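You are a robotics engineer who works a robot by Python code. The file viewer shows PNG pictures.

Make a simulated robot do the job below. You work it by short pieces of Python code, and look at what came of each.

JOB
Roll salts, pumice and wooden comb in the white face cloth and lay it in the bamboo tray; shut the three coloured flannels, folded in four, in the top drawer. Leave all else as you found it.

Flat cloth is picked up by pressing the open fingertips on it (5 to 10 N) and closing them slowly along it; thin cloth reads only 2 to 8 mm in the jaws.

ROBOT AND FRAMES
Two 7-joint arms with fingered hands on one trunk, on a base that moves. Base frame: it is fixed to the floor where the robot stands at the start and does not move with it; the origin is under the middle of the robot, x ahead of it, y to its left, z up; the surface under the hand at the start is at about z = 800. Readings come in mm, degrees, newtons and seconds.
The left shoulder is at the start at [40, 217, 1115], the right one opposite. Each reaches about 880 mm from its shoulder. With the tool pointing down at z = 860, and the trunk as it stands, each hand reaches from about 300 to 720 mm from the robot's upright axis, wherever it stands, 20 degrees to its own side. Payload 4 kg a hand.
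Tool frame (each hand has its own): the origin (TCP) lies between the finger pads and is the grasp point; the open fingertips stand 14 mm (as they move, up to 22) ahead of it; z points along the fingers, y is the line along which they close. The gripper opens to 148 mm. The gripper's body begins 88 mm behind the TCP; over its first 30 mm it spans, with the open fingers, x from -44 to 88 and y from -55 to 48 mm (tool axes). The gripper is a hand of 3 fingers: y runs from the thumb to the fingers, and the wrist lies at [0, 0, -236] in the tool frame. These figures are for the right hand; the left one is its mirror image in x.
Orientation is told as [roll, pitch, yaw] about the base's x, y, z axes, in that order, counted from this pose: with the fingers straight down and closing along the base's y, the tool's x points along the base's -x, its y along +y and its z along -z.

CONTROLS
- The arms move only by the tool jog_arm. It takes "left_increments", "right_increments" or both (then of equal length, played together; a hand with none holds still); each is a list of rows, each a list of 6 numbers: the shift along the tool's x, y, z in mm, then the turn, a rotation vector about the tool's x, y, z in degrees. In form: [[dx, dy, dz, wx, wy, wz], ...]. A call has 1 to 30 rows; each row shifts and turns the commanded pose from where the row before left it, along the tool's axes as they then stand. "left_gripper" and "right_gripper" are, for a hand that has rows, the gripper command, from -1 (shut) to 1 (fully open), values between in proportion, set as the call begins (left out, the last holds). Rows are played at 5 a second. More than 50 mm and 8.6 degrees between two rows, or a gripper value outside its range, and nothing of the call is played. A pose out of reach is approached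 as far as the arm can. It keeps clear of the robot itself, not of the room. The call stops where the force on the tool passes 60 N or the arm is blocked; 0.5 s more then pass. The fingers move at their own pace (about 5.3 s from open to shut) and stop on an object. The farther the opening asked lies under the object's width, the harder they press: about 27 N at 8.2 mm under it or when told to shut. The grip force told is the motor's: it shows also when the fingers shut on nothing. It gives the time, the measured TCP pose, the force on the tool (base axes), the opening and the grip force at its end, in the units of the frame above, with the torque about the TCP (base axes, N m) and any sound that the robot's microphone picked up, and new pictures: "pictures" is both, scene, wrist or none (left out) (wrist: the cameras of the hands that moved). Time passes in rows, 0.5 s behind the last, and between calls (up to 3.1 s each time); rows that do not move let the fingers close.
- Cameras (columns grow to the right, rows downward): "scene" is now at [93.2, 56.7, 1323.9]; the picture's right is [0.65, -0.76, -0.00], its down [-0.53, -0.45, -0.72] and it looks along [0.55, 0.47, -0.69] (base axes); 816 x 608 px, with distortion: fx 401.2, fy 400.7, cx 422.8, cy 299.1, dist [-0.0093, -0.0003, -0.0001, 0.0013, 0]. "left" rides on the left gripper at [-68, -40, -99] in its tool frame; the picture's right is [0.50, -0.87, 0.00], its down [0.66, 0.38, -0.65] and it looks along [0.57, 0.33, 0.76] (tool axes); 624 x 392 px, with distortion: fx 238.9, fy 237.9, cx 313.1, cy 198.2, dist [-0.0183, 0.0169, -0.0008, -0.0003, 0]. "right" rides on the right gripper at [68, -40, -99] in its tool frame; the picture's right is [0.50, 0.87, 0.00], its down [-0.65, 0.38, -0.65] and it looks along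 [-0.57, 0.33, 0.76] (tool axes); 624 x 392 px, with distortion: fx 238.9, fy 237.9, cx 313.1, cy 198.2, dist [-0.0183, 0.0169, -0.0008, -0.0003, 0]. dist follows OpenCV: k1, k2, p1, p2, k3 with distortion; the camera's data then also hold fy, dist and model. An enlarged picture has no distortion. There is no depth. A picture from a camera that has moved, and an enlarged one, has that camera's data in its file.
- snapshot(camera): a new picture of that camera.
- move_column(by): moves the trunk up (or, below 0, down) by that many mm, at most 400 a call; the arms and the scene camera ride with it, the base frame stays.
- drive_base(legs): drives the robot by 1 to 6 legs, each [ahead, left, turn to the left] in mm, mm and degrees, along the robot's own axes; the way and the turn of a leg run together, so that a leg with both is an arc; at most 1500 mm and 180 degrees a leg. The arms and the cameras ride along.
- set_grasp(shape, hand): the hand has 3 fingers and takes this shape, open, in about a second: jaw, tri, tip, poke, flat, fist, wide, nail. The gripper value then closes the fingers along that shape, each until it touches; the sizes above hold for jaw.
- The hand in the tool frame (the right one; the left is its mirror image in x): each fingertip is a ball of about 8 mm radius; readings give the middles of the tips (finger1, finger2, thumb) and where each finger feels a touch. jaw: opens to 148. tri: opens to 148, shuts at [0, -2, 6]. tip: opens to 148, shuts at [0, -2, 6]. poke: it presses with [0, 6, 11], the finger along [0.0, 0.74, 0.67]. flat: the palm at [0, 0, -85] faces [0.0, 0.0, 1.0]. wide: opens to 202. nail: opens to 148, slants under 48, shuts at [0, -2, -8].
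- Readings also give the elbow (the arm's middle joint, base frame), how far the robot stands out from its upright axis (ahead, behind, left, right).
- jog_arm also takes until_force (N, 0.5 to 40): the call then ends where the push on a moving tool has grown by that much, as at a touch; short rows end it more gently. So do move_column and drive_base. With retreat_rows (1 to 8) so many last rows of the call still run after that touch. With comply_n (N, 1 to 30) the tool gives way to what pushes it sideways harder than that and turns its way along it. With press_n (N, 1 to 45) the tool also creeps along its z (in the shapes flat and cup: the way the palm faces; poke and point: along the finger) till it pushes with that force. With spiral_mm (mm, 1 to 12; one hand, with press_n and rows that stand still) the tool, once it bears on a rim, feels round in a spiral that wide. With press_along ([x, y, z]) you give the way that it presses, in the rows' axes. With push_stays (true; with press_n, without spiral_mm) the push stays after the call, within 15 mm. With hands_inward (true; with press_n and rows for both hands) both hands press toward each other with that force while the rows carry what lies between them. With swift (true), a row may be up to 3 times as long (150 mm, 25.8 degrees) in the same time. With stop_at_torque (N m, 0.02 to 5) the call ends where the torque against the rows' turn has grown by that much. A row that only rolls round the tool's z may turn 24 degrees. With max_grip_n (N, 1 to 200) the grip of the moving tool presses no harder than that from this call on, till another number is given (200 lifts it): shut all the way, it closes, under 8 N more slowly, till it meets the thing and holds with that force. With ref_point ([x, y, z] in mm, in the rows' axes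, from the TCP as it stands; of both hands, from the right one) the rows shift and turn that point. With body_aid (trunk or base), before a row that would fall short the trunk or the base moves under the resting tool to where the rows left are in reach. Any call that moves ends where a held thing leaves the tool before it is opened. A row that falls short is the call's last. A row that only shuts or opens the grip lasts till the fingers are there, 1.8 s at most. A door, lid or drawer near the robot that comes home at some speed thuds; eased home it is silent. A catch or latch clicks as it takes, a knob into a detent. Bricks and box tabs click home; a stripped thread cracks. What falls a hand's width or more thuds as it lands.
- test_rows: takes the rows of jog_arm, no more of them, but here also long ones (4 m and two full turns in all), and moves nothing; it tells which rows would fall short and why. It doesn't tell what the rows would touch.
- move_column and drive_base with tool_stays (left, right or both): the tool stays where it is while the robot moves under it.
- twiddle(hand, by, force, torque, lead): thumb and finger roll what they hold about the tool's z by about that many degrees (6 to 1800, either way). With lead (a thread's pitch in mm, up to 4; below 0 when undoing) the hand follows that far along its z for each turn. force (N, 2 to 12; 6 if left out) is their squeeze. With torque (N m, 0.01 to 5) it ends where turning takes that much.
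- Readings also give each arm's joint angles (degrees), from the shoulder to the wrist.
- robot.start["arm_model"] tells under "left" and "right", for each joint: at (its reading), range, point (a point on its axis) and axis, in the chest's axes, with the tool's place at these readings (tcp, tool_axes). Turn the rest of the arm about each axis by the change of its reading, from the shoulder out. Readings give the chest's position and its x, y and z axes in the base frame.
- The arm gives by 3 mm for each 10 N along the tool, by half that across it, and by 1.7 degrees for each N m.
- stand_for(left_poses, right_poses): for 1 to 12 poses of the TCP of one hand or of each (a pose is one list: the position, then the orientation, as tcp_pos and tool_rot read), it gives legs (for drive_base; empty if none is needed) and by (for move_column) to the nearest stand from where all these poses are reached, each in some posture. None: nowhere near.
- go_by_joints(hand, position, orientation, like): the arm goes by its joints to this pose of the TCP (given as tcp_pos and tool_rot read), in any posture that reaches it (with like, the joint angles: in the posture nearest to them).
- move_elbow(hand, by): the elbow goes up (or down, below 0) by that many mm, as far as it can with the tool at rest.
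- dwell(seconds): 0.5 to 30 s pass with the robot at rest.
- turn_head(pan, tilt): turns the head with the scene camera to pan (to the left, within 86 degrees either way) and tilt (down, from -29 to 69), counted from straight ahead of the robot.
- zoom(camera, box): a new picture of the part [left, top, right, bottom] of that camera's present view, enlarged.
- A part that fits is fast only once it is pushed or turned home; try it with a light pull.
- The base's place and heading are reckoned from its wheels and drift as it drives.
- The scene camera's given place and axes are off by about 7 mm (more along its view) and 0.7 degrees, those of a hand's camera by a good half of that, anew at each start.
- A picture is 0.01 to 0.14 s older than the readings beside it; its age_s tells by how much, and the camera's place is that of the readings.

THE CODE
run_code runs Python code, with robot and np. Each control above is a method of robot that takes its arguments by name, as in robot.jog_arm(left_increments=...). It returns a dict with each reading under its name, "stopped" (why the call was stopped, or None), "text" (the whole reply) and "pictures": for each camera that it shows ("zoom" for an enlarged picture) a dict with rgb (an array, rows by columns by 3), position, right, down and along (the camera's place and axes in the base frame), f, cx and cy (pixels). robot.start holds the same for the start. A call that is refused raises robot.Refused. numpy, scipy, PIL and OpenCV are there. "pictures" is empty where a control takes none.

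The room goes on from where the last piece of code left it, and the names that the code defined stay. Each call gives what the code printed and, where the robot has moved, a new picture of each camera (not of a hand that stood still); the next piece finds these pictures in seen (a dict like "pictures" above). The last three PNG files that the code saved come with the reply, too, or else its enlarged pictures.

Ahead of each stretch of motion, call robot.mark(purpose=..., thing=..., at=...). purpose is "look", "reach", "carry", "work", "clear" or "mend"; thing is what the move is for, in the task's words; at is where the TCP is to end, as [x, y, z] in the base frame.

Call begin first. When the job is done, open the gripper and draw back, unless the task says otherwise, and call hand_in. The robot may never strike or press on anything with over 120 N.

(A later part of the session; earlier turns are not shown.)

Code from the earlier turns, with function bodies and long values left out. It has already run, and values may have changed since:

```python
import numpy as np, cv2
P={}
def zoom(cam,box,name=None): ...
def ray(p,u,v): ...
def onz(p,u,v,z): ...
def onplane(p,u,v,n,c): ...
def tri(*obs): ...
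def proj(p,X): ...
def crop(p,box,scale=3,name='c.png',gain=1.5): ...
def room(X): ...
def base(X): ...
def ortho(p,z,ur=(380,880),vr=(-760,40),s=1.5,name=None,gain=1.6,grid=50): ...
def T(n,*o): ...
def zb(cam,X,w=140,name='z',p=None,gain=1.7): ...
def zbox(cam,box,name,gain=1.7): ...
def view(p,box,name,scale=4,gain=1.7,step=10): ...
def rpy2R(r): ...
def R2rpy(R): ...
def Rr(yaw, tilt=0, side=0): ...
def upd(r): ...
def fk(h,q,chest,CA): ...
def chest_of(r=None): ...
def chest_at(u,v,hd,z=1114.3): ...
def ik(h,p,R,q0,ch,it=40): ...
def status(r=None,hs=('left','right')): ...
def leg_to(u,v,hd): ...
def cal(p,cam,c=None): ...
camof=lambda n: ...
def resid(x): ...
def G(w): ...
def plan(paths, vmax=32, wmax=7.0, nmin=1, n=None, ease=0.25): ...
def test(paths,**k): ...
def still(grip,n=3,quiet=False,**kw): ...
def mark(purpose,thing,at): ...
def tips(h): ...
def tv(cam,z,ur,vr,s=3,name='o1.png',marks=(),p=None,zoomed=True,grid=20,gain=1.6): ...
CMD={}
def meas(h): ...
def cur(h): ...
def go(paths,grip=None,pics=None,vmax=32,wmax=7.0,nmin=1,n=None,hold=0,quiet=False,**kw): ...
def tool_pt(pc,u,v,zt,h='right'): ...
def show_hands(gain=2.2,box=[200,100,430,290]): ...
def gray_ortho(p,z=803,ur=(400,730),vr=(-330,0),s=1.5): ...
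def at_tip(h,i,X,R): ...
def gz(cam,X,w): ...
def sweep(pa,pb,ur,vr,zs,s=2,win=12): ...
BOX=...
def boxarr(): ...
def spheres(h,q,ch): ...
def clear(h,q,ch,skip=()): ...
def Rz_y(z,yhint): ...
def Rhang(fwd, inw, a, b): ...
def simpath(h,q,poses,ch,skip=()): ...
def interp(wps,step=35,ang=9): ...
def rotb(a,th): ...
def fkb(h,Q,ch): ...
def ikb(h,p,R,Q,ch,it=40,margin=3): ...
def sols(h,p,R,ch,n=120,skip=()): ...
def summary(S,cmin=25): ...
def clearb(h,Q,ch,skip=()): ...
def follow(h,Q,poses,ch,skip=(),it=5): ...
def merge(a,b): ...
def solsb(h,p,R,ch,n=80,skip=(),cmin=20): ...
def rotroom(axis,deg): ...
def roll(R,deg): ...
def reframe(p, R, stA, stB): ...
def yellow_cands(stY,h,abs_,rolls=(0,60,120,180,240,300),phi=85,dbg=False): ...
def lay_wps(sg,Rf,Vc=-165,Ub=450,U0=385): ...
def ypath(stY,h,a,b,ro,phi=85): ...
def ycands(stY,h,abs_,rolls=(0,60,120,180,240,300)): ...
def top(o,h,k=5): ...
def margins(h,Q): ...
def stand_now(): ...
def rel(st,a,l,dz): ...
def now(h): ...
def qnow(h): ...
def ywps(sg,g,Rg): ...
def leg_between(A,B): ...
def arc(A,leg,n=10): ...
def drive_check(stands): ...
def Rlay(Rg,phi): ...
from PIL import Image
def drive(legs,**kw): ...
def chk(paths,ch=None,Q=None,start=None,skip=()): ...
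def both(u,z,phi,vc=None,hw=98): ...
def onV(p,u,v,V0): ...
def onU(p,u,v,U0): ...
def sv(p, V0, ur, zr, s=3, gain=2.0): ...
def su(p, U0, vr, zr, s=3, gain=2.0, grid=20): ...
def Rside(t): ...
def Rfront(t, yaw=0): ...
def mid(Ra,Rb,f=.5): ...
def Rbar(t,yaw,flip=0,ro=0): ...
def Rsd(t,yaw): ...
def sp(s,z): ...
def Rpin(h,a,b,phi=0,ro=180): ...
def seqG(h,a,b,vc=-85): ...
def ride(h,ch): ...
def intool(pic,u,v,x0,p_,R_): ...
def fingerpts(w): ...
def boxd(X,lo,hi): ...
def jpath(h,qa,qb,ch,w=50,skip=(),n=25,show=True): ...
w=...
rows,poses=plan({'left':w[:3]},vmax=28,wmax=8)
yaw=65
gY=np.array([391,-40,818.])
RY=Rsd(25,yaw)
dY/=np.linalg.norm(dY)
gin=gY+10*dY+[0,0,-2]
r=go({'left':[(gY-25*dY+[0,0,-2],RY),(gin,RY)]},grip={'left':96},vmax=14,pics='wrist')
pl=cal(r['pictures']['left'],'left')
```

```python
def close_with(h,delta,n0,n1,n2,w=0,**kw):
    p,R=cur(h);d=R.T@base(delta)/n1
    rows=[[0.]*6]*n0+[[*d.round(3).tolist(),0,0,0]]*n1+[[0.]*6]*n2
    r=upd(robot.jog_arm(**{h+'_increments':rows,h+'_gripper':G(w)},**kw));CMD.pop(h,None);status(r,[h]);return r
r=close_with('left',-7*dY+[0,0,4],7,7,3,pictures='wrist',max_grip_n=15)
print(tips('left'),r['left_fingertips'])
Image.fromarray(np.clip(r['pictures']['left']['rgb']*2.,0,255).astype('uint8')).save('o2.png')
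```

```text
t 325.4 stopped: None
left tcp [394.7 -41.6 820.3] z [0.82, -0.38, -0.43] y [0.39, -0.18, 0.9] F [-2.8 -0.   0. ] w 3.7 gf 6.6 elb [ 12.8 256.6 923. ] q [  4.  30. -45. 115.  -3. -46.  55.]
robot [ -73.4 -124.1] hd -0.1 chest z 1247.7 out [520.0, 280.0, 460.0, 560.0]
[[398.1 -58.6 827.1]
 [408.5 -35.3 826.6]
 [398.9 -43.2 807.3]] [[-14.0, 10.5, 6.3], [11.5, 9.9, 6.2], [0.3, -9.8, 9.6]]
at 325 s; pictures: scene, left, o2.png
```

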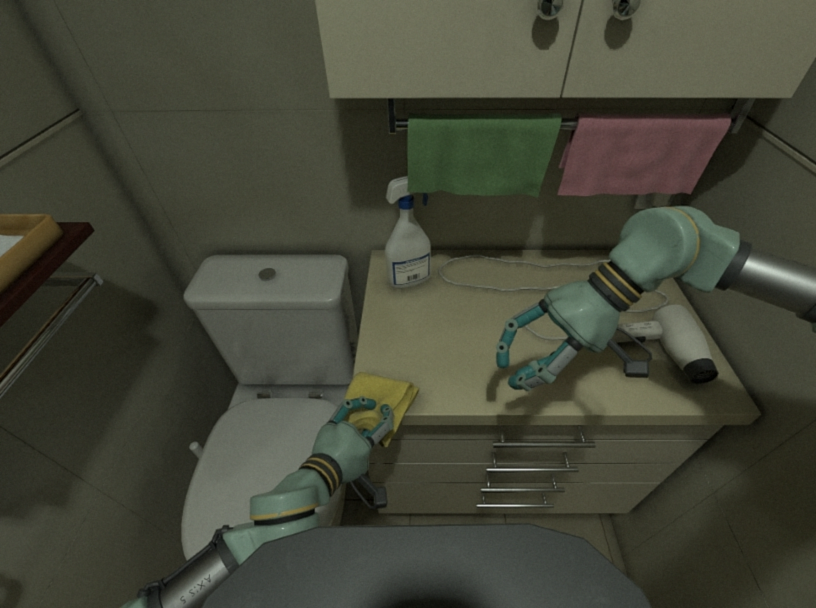

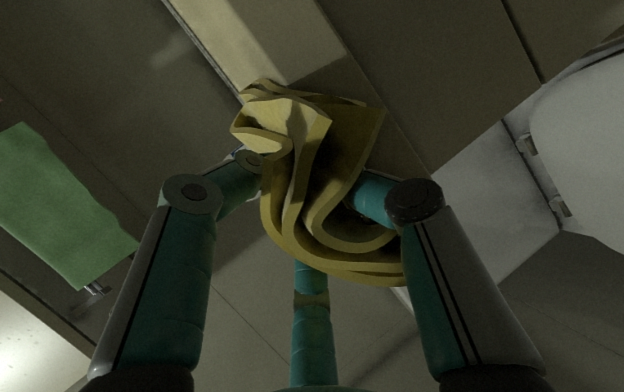

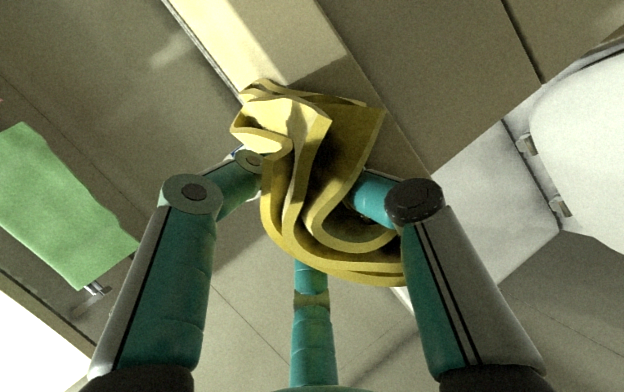

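```python
r=upd(robot.dwell(seconds=0.5));status(r,['left']);print(r['left_fingertips'])
zs_=cal(zbox('scene',[315,360,445,457],'zs',1.8),'scene')
zl_=cal(zbox('left',[215,70,455,300],'zl',3.5),'left')
zr_=cal(zbox('right',[205,55,365,170],'zr',2.0),'right')
```

```text
t 325.9 stopped: None
left tcp [394.7 -41.7 820.1] z [0.82, -0.38, -0.43] y [0.39, -0.18, 0.9] F [-2.2  0.2 -0.4] w 3.7 gf 6.9 elb [ 12.8 256.6 923. ] q [  4.  30. -45. 115.  -3. -46.  55.]
robot [ -73.4 -124.1] hd -0.1 chest z 1247.7 out [520.0, 280.0, 460.0, 560.0]
[[-14.0, 10.5, 6.3], [11.5, 9.9, 6.2], [0.3, -9.8, 9.6]]
at 326 s; pictures: scene, zs.png, zl.png, zr.png
```

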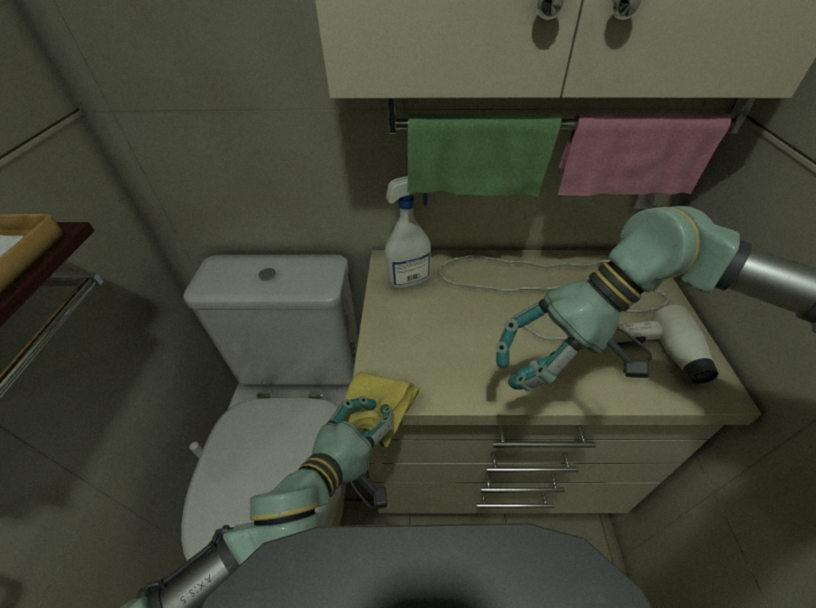

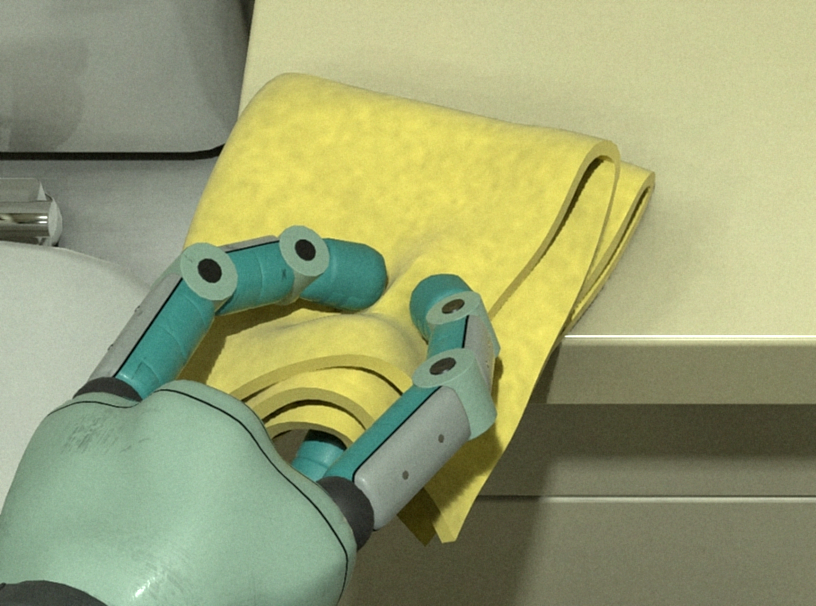

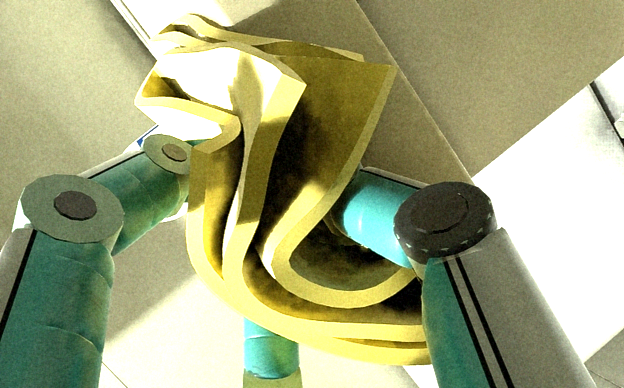

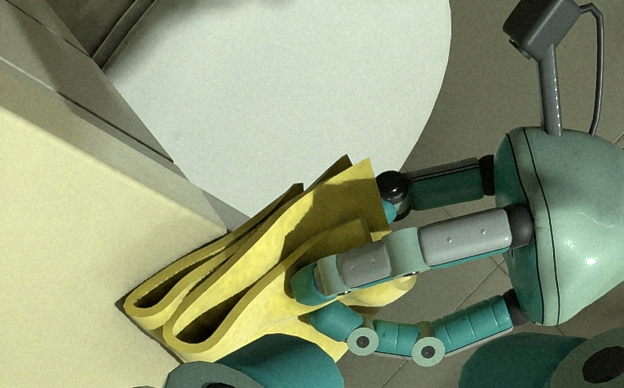

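```python
mark('carry','yellow flannel',[375,-75,895])
w=[([388,-42,855],Rsd(25,63)),([375,-75,895],Rsd(25,45))]
chk({'left':w})
r=go({'left':w},vmax=16,wmax=5,pics='both')
zs_=cal(zbox('scene',[300,320,500,470],'zs',1.8),'scene')
zr_=cal(zbox('right',[200,40,440,200],'zr',2.0),'right')
```

```text
left [388 -42 855] {'err': 0, 'cl': 69, 'lim': 23, 'jump': 4, 'tot': 7} [  6.  33. -46. 121.   4. -51.  54.] elb [ 25. 273. 934.]
left [375 -75 895] {'err': 0, 'cl': 86, 'lim': 20, 'jump': 9, 'tot': 17} [ 21.  42. -58. 124.  21. -43.  45.] elb [ 87. 319. 985.]
t 328.2 stopped: None
left tcp [374.6 -74.4 894.4] z [0.64, -0.64, -0.42] y [0.3, -0.29, 0.91] F [-1.3  0.2 -0.5] w 3.7 gf 6.8 elb [ 84.6 321.1 987. ] q [ 21.  42. -58. 125.  20. -43.  46.]
robot [ -73.4 -124.2] hd -0.1 chest z 1248.6 out [520.0, 280.0, 520.0, 560.0]
at 328 s; pictures: scene, left, zs.png, zr.png
```

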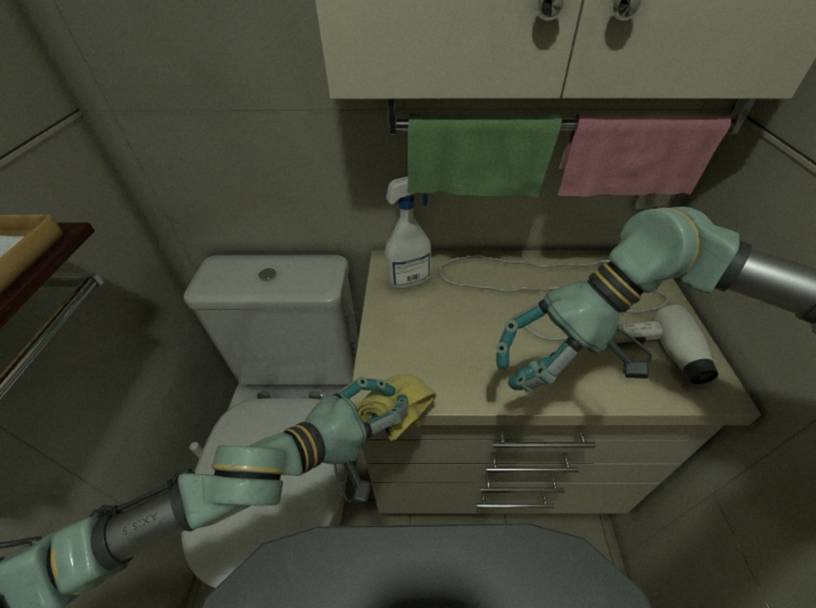

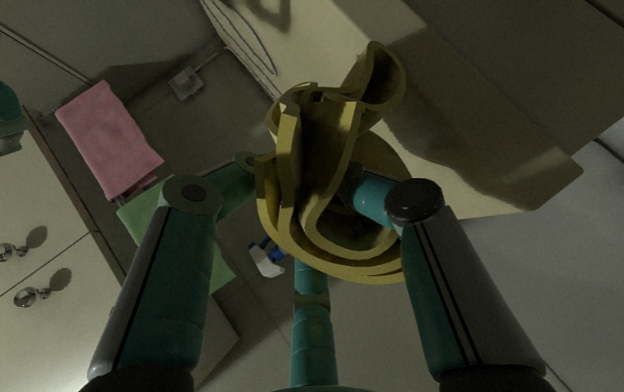

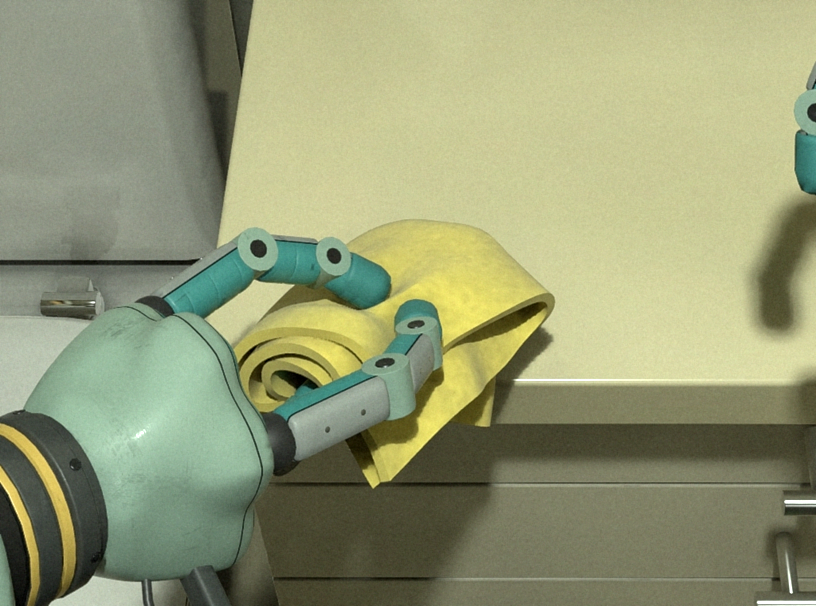

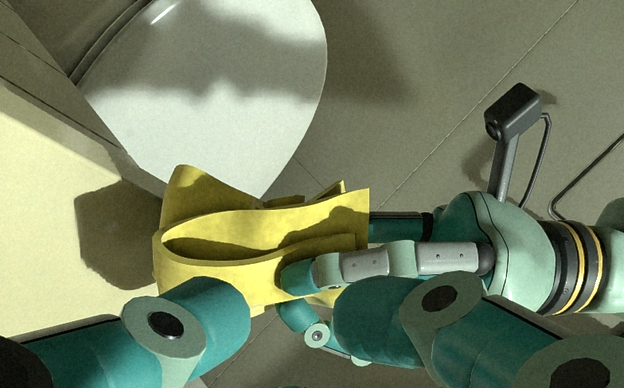

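```python
ps=cal(seen['scene'],'scene');zq=cal(robot.zoom(camera='scene',box=[470,410,620,520])['pictures']['zoom'],'scene')
Image.fromarray(su(zq,394,(-500,-230),(660,740),s=3.5,gain=2.2,grid=20)).save('o2.png')
Rh=Rbar(30,12,ro=-120);gH=np.array([394,-345,698.]);pre=np.array([285,-362,775.])
Qp,e=ikb('right',base(pre),Rh,np.array([[9,51,-72,107,-33,-53,-6.]]),chest_of());print(Qp.round(),e)
print(jpath('right',qnow('right').ravel(),Qp[0],chest_of(),w=22))
def gbj(h,p,R,q):
    r=upd(robot.go_by_joints(hand=h,position=base(p).round(1).tolist(),orientation=list(map(float,R2rpy(R))),like=[float(x) for x in np.round(q,1)]));CMD.pop(h,None);status(r,[h]);return r
mark('reach','top drawer',gH)
r=gbj('right',pre,Rh,Qp[0])
r=go({'right':[(gH-42*room(Rh[:,2]),Rh)]},grip={'right':48},vmax=22,pics='both')
print(tips('right'))
```

```text
[[  4.  57. -71. 120. -31. -61.  -7.]] [0.]
arm [63, 62, 61, 60, 59, 58, 57, 56, 55, 54, 53, 52, 51, 51, 50, 49, 48, 47, 46, 45, 44, 43, 42, 41, 40] 
fingers [190, 180, 171, 163, 155, 148, 141, 135, 129, 123, 116, 109, 102, 94, 86, 77, 68, 58, 51, 47, 48, 55, 67, 82, 99] 
 [[349.0, -252.0, 1008.0], [349.0, -209.0, 975.0], [355.0, -187.0, 950.0], [363.0, -193.0, 920.0], [363.0, -229.0, 878.0], [340.0, -289.0, 825.0], [285.0, -362.0, 775.0]]
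(np.float64(40.49948172651125), np.float64(46.56927297160617))
t 332.5 stopped: None
right tcp [ 284.5 -362.5  775.1] z [0.85, 0.18, -0.5] y [-0.43, 0.78, -0.44] F [ 0.1  0.4 -0.5] w 21.8 gf 0.1 elb [  -8. -632. 1030.] q [  4.  57. -71. 121. -31. -61.  -7.]
robot [ -73.4 -124.2] hd -0.1 chest z 1248.2 out [480.0, 280.0, 520.0, 580.0]
t 334.1 stopped: None
right tcp [ 358.5 -352.   718.9] z [0.84, 0.18, -0.5] y [-0.43, 0.78, -0.44] F [-1.4  0.7  0. ] w 46.6 gf 0.1 elb [  31.8 -592.5  991. ] q [ 12.  48. -71. 102. -32. -50.  -8.]
robot [ -73.4 -124.2] hd -0.1 chest z 1248.2 out [480.0, 280.0, 520.0, 540.0]
[[ 348.  -353.9  689.4]
 [ 365.3 -322.3  729.3]
 [ 377.6 -375.9  730.3]]
at 334 s; pictures: scene, right, o2.png
```

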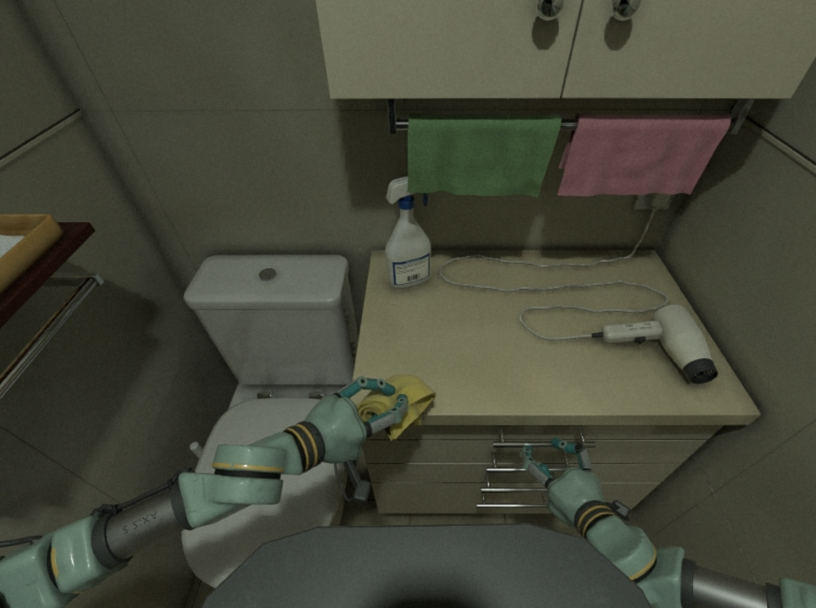

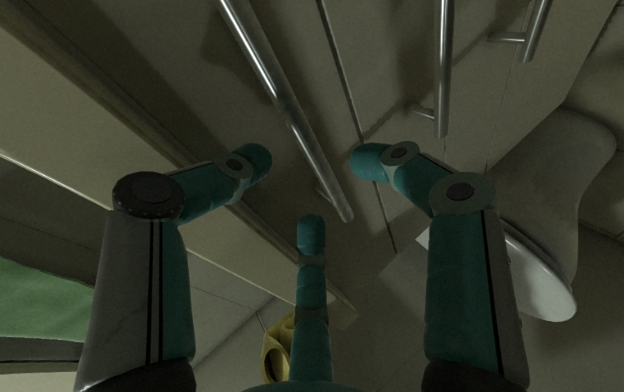

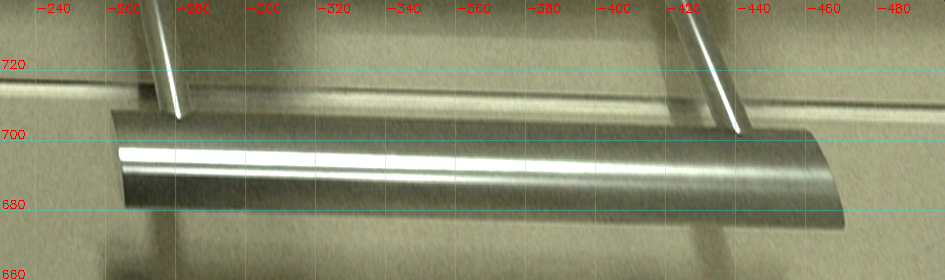

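```python
pr=cal(seen['right'],'right')
o,d1=ray(pr,234,0);_,d2=ray(pr,347,216);n=room(np.cross(d1,d2));o=room(o);oc=room(zq['position'])
for X in([394,-270,694.3],[394,-345,692],[394,-455,689]):
    d=np.array(X)-oc;print(oc+d*((o-oc)@n)/(d@n))
T('left end',(pr,348,219),(zq,*proj(zq,base([[394,-263.5,694.5]]))[0]))
print(proj(pr,base([[394,-345,698],[394,-264,698],[394,-400,698]])))
tv('scene',800,(360,900),(-760,40),s=1.1,name='o1.png',zoomed=False,grid=50)
```

```text
[ 392.2 -269.2  698.3]
[ 391.3 -343.3  698. ]
[ 390.1 -451.4  697.4]
left end [ 391.3 -262.4  699.4] [0.4, 0.4]
[[312.  152. ]
 [346.4 215.3]
 [269.1  72.9]]
at 334 s; pictures: o1.png
```

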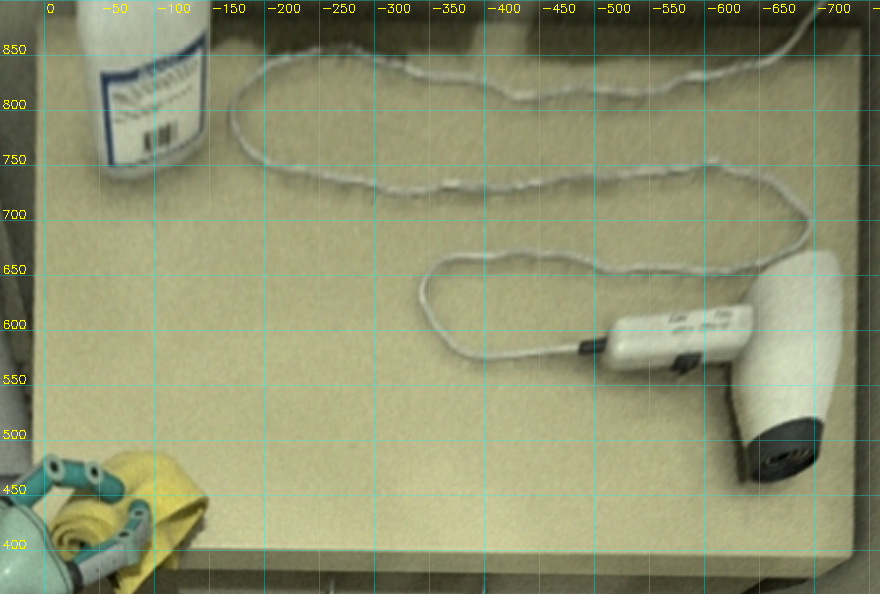

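```python
gH=np.array([392,-345,698.])
r=go({'right':[(gH,Rh)]},vmax=14,quiet=True)
r=still({'right':0},n=8);print(tips('right'))
mark('work','top drawer',gH-[230,-2,0])
r=go({'right':[(gH-[60,-.5,0],Rh)]},vmax=12,comply_n=10,pics='both')
print(tips('right'))
```

```text
t 339.1 stopped: None
right tcp [ 395.8 -345.7  697.7] z [0.85, 0.18, -0.5] y [-0.43, 0.78, -0.45] F [8.8 1.  0. ] w 7.2 gf 26.8 elb [  52.2 -568.8  976. ] q [ 15.  43. -70.  93. -34. -45.  -8.]
robot [ -73.4 -124.2] hd -0.1 chest z 1248.2 out [490.0, 280.0, 520.0, 520.0]
  > right_touch: [[4.8, 4.1, -0.6], -, -]
[[ 396.2 -344.5  688.5]
 [ 401.7 -340.6  701. ]
 [ 401.8 -350.7  699.1]]
t 341.0 stopped: None
right tcp [ 329.3 -344.6  696.5] z [0.85, 0.18, -0.5] y [-0.43, 0.79, -0.45] F [ 3.7 -0.8 -1.7] w 6.7 gf 26.8 elb [   8.8 -581.6  977. ] q [  6.  46. -69. 100. -40. -50.  -5.]
robot [ -73.4 -124.2] hd -0.1 chest z 1248.2 out [480.0, 280.0, 520.0, 540.0]
  > right_touch: [[2.9, 3.6, -0.2], -, -]
[[ 329.7 -343.4  689.6]
 [ 334.  -339.2  698.6]
 [ 335.2 -349.6  697.9]]
at 341 s; pictures: scene, right
```

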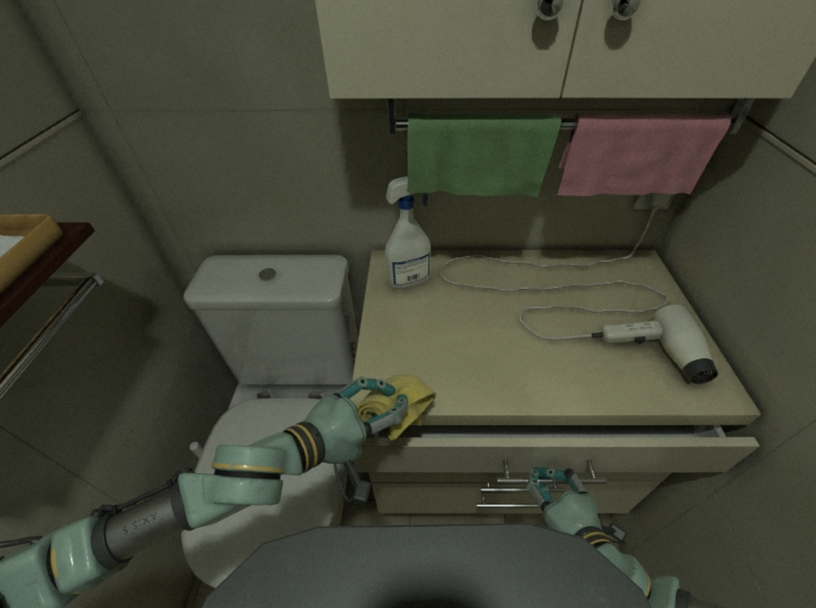

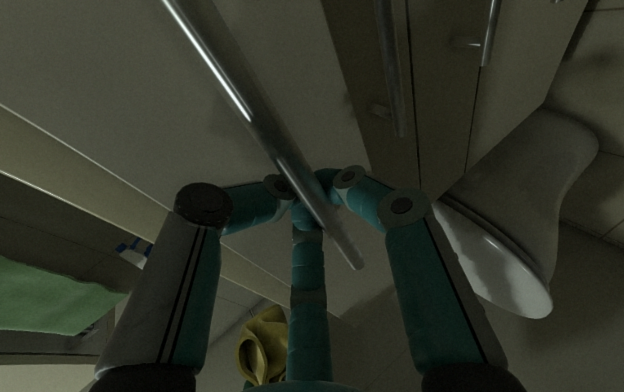

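```python
r=go({'right':[([162,-343,697],Rh)]},vmax=18,comply_n=10,pics='both')
r2=upd(robot.turn_head(pan=-8,tilt=62))
```

```text
t 343.9 stopped: None
right tcp [ 161.9 -342.2  696.7] z [0.85, 0.18, -0.5] y [-0.43, 0.79, -0.44] F [ 3.3  2.1 -3.9] w 6.7 gf 26.5 elb [ -94.3 -593.9  993. ] q [-16.  48. -68. 107. -58. -63.   7.]
robot [ -73.4 -124.2] hd -0.1 chest z 1248.2 out [480.0, 280.0, 520.0, 550.0]
  > right_touch: [[2.8, 2.7, -1.5], -, -]
at 345 s; pictures: scene, right
```

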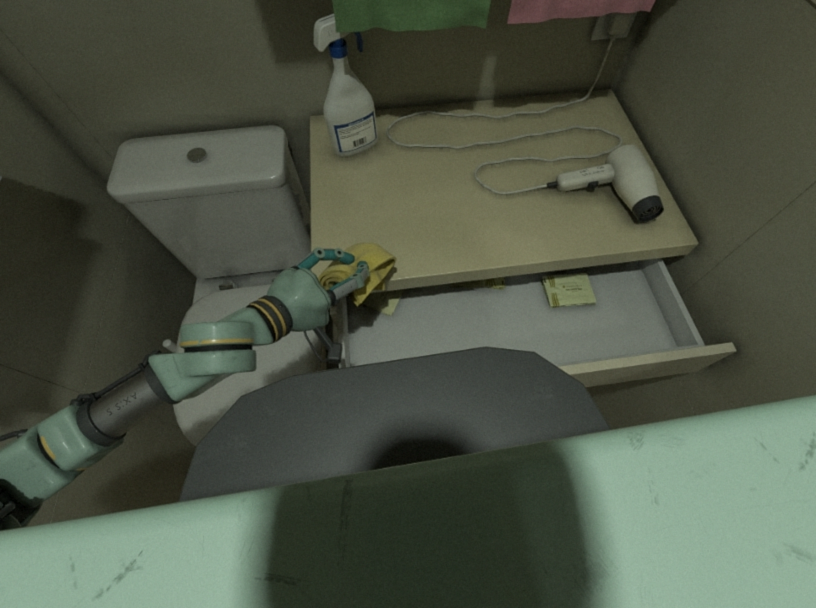

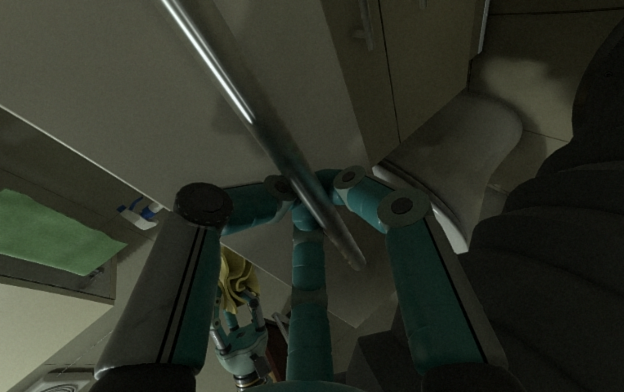

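```python
P['s_d']=cal(seen['scene'],'scene')
zs_=cal(zbox('scene',[320,230,540,395],'zs',2.2),'scene')
zs2=cal(zbox('scene',[480,220,750,420],'zs2',2.2),'scene')
p=tv('scene',660,(180,560),(-760,40),s=1.3,name='o1.png',zoomed=False,grid=40,gain=2.2)
```

```text
at 345 s; pictures: zs.png, zs2.png, o1.png
```

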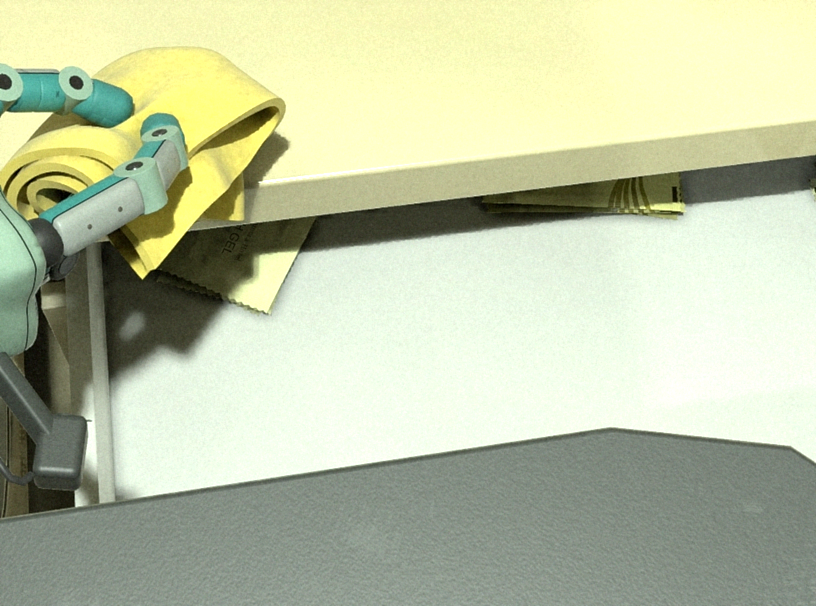

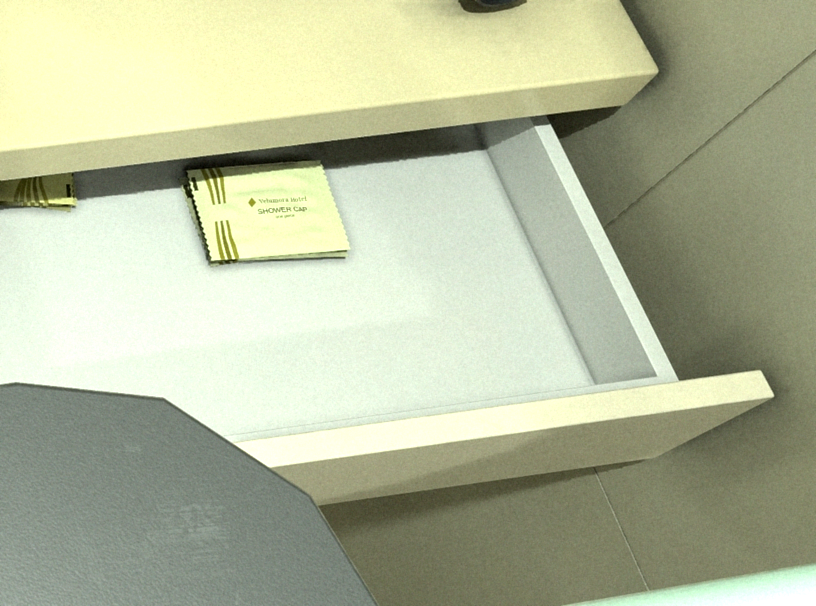

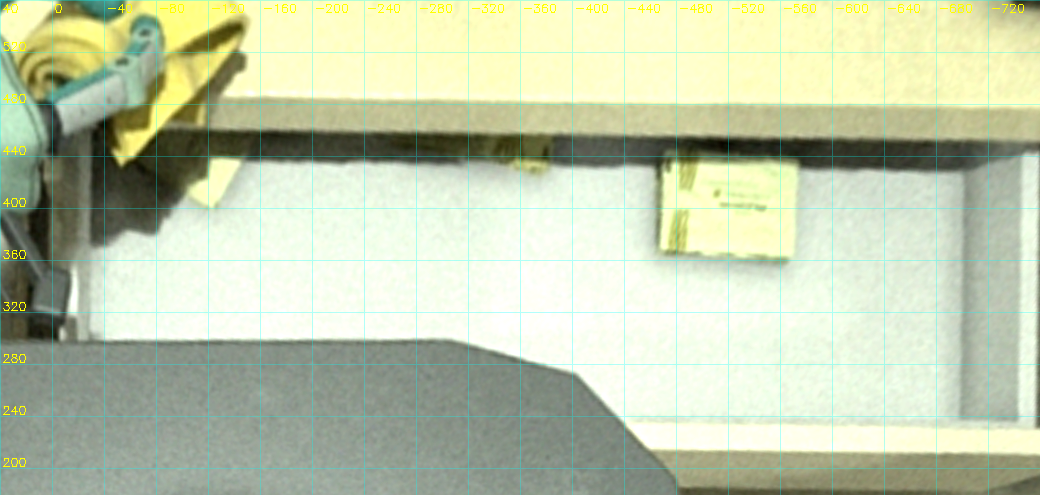

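```python
BOX['dfront']=([197,-730,639],[228,3,759]);BOX['dleft']=([216,-29,650],[430,-14,718]);BOX['dhandle']=([155,-468,691],[197,-262,705])
BOX['counter']=([399,-735,762],[875,9,800]);BOX['cabinet']=([428,-730,0],[875,5,762])
w=[([335,-220,895],Rsd(38,15)),([322,-385,815],Rsd(55,-8))]
chk({'left':w+[([322,-355,690],Rsd(55,-10))]})
mark('carry','yellow flannel',[322,-355,690])
r=go({'left':w},vmax=26,wmax=6.5,pics='both')
```

```text
left [ 335 -220  895] {'err': 0, 'cl': 60, 'lim': 20, 'jump': 8, 'tot': 36} [ 52.  27. -84. 115.  56. -48.  28.] elb [ 237.  234. 1045.]
left [ 322 -385  815] {'err': 0, 'cl': 74, 'lim': 15, 'jump': 10, 'tot': 44} [ 63.  -8. -99.  70.  91. -51.  -8.] elb [ 282.   12. 1082.]
left [ 322 -355  690] {'err': 0, 'cl': 11, 'lim': 12, 'jump': 10, 'tot': 31} [ 48. -11. -96.  47.  97. -45. -39.] elb [ 229.   -3. 1012.]
t 349.0 stopped: None
left tcp [ 323.  -386.2  815.9] z [-0.07, -0.57, -0.82] y [-0.11, -0.81, 0.57] F [-0.8 -0.1  0.6] w 3.5 gf 6.8 elb [ 279.7   17.5 1071. ] q [ 61.  -7. -95.  72.  87. -54.  -5.]
robot [ -73.4 -124.1] hd -0.1 chest z 1248.2 out [460.0, 280.0, 280.0, 550.0]
  > right_touch: [[2.6, 3.4, -0.9], -, -]
at 349 s; pictures: scene, left
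```

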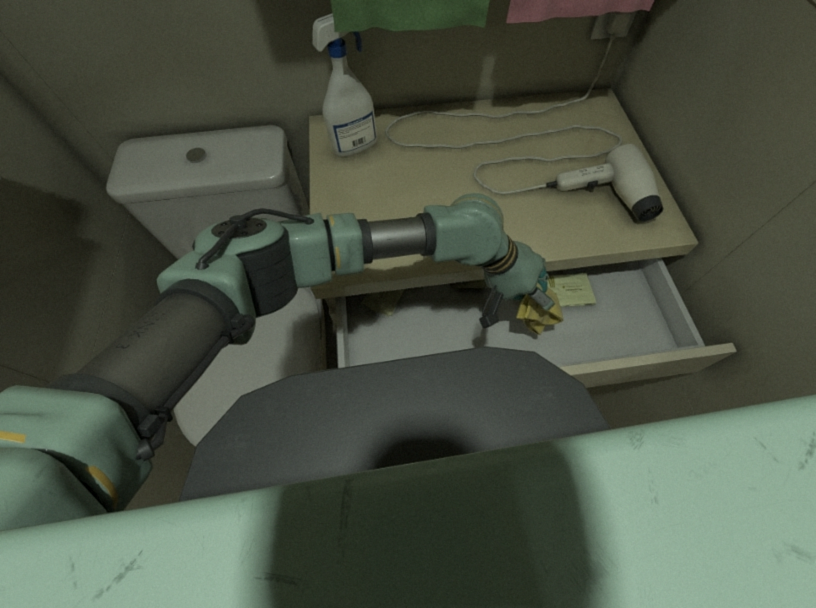

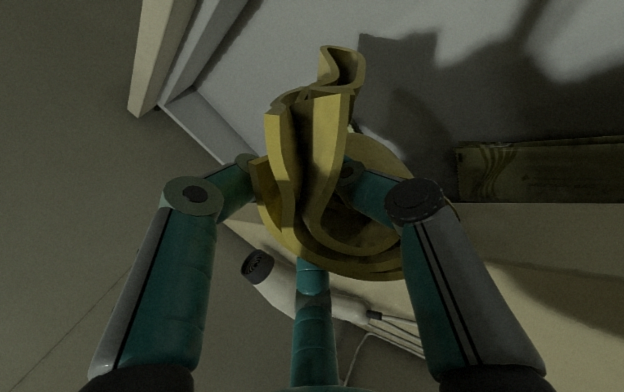

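```python
pl=cal(seen['left'],'left')
T('floor corner near right',(pl,192,90),(zs2,594,383))
T('rim corner',(pl,160,105),(zs2,657,376))
T('packet corner',(pl,459,150),(zs_,684,213))
T('panel corner',(pl,139,118),(zs2,761,372))
zq=cal(zbox('scene',[470,250,600,347],'zs',2.2),'scene')
zl_=cal(zbox('left',[200,30,480,290],'zl',3.0),'left')
```

```text
floor corner near right [ 224.4 -671.5  693.6] [3.5, 3.5]
rim corner [ 211.8 -679.6  740. ] [1.2, 1.2]
packet corner [ 408.9 -368.8  695.4] [2.0, 2.0]
panel corner [ 200.6 -727.7  760. ] [0.2, 0.2]
at 349 s; pictures: zs.png, zl.png
```

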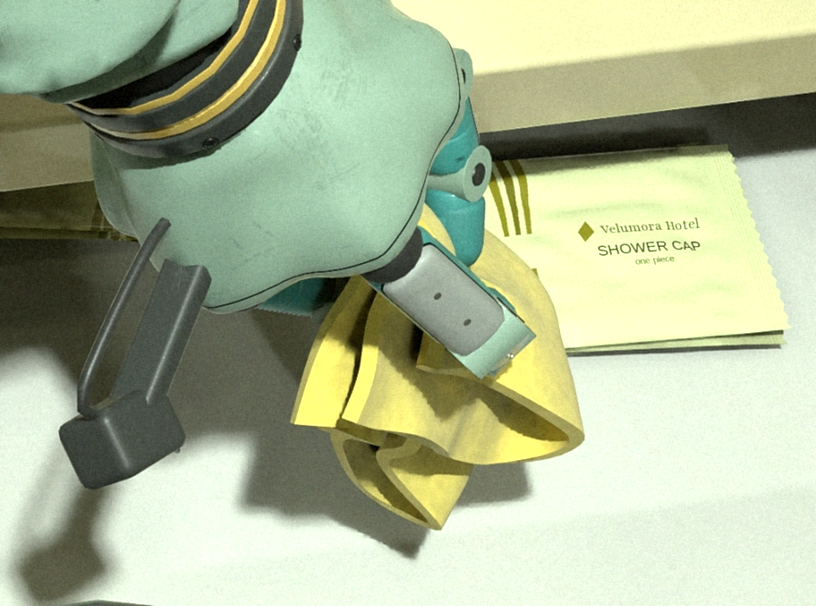

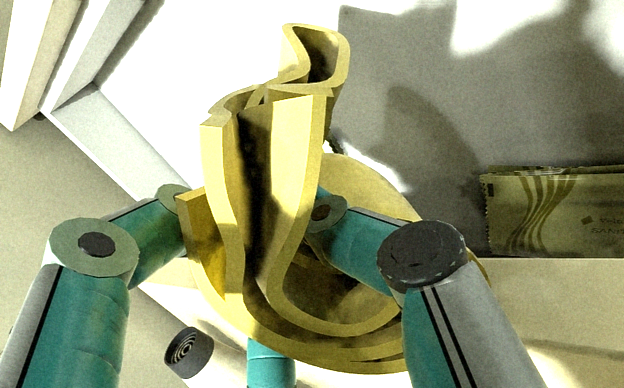

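```python
BOX['dfloor']=([216,-690,640],[700,-40,691]);BOX['dleft']=([216,-48,650],[430,-28,741])
r=go({'left':[([322,-388,778],Rsd(52,-10)),([322,-368,748],Rsd(48,-10)),([322,-340,728],Rsd(45,-10))]},vmax=14,wmax=5,pics='both')
zq=cal(zbox('scene',[440,250,590,362],'zs',2.2),'scene')
Image.fromarray(np.clip(r['pictures']['left']['rgb']*2.6,0,255).astype('uint8')).save('o2.png')
```

```text
t 352.9 stopped: None
left tcp [ 322.5 -338.6  728.1] z [-0.13, -0.69, -0.71] y [-0.12, -0.7, 0.71] F [-1.  -0.7  0.5] w 3.0 gf 6.9 elb [234.8  60.7 999. ] q [ 47.  -0. -89.  62.  98. -44. -42.]
robot [ -73.4 -124.1] hd -0.1 chest z 1248.1 out [490.0, 280.0, 280.0, 550.0]
  > right_touch: [[2.6, 4.0, -1.1], -, -]
at 353 s; pictures: scene, left, zs.png, o2.png
```

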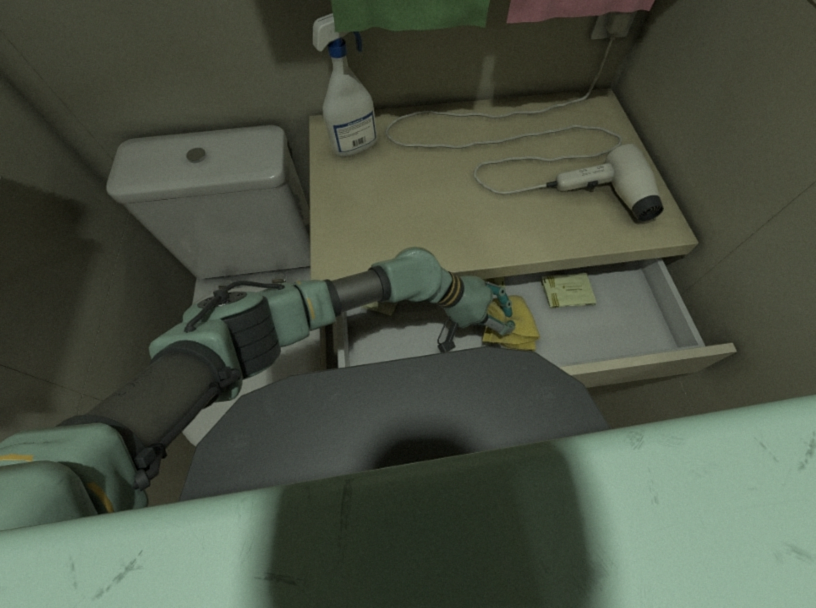

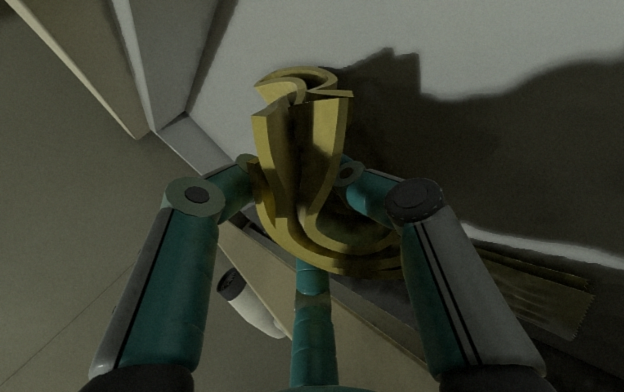

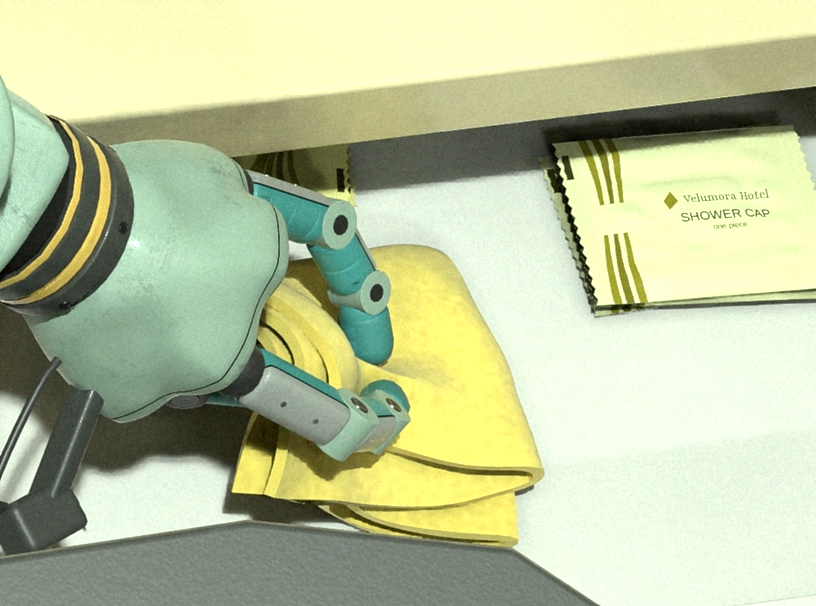

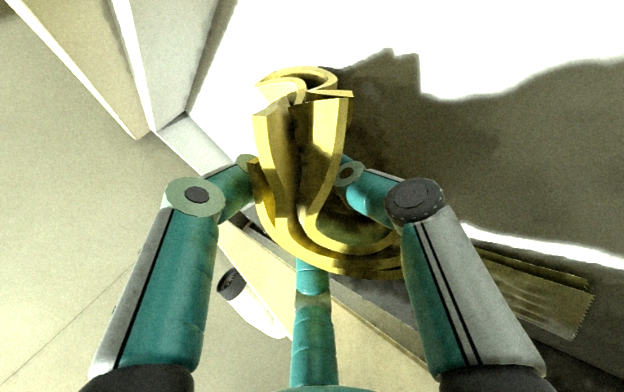

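```python
mark('clear','yellow flannel',[325,-230,850])
Rl=Rsd(45,-10)
r=still({'left':42},n=7)
r=go({'left':[([330,-290,730],Rl),([330,-262,765],Rl),([325,-215,860],Rsd(45,0))]},vmax=20,pics='both')
zq=cal(zbox('scene',[440,250,590,362],'zs',2.2),'scene')
```

```text
t 355.0 stopped: None
left tcp [ 322.4 -338.6  728.2] z [-0.13, -0.69, -0.71] y [-0.12, -0.7, 0.7] F [-0.4 -0.5  0.6] w 41.4 gf 0.0 elb [234.8  60.7 999. ] q [ 47.  -0. -89.  62.  98. -44. -42.]
robot [ -73.4 -124.2] hd -0.1 chest z 1248.1 out [490.0, 280.0, 280.0, 550.0]
  > right_touch: [[2.9, 4.2, -1.2], -, -]
t 358.2 stopped: None
left tcp [ 324.6 -214.5  859.4] z [0.0, -0.71, -0.71] y [-0.0, -0.71, 0.71] F [-1.1 -0.2  0.3] w 41.3 gf 0.1 elb [ 255.8  222.5 1061. ] q [ 57.  25. -88. 106.  79. -49.   0.]
robot [ -73.4 -124.2] hd -0.1 chest z 1248.5 out [460.0, 280.0, 400.0, 550.0]
  > right_touch: [[2.7, 3.8, -0.8], -, -]
at 358 s; pictures: scene, left, zs.png
```

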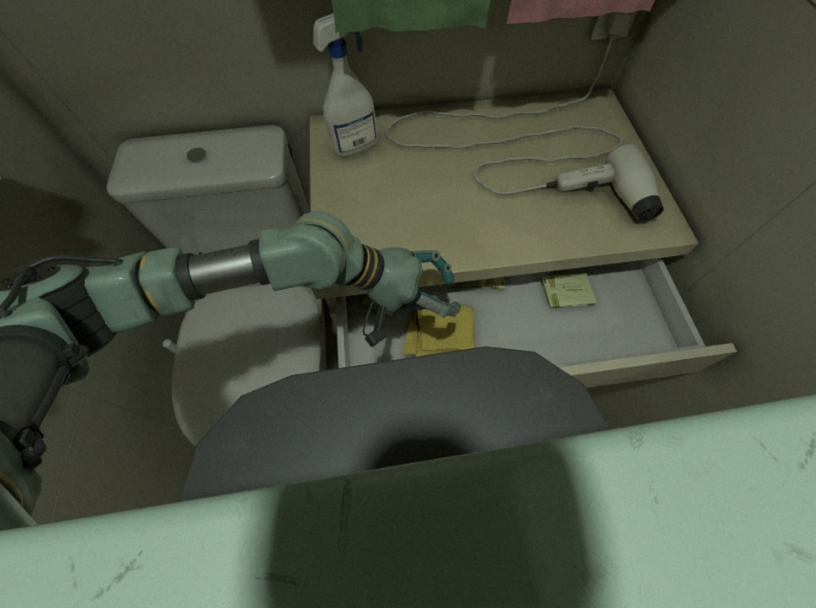

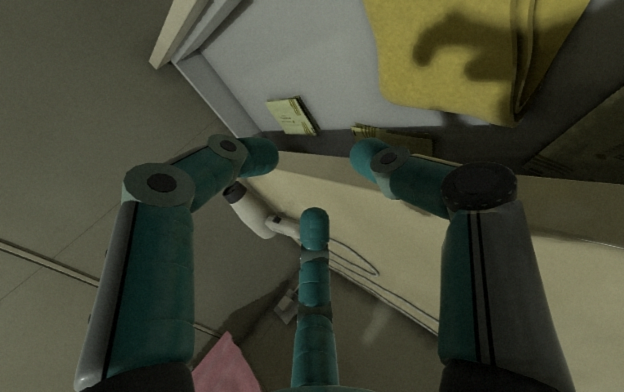

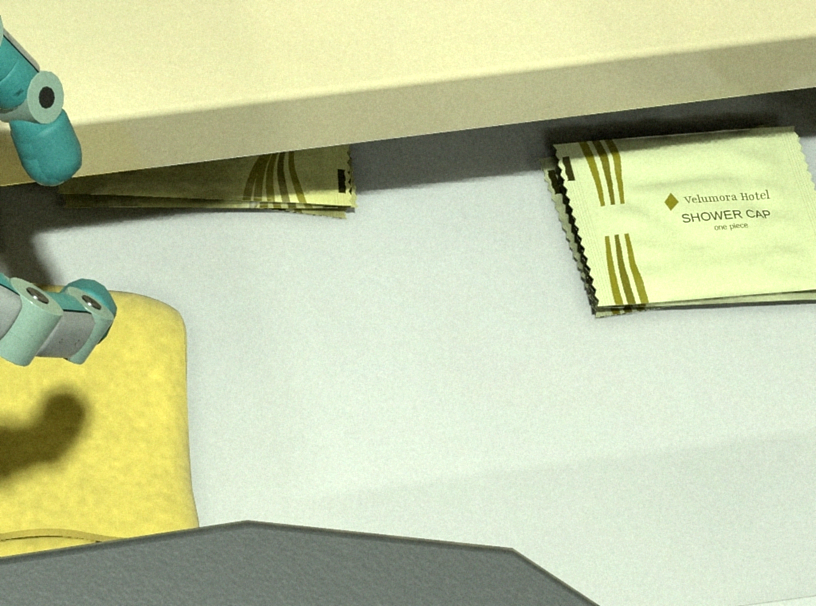

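```python
p=tv('scene',705,(220,460),(-480,-20),s=2.2,name='o1.png',grid=20,gain=2.2)
zl_=cal(zbox('left',[330,0,624,185],'zl',3.0),'left')
```

```text
at 358 s; pictures: o1.png, zl.png
```

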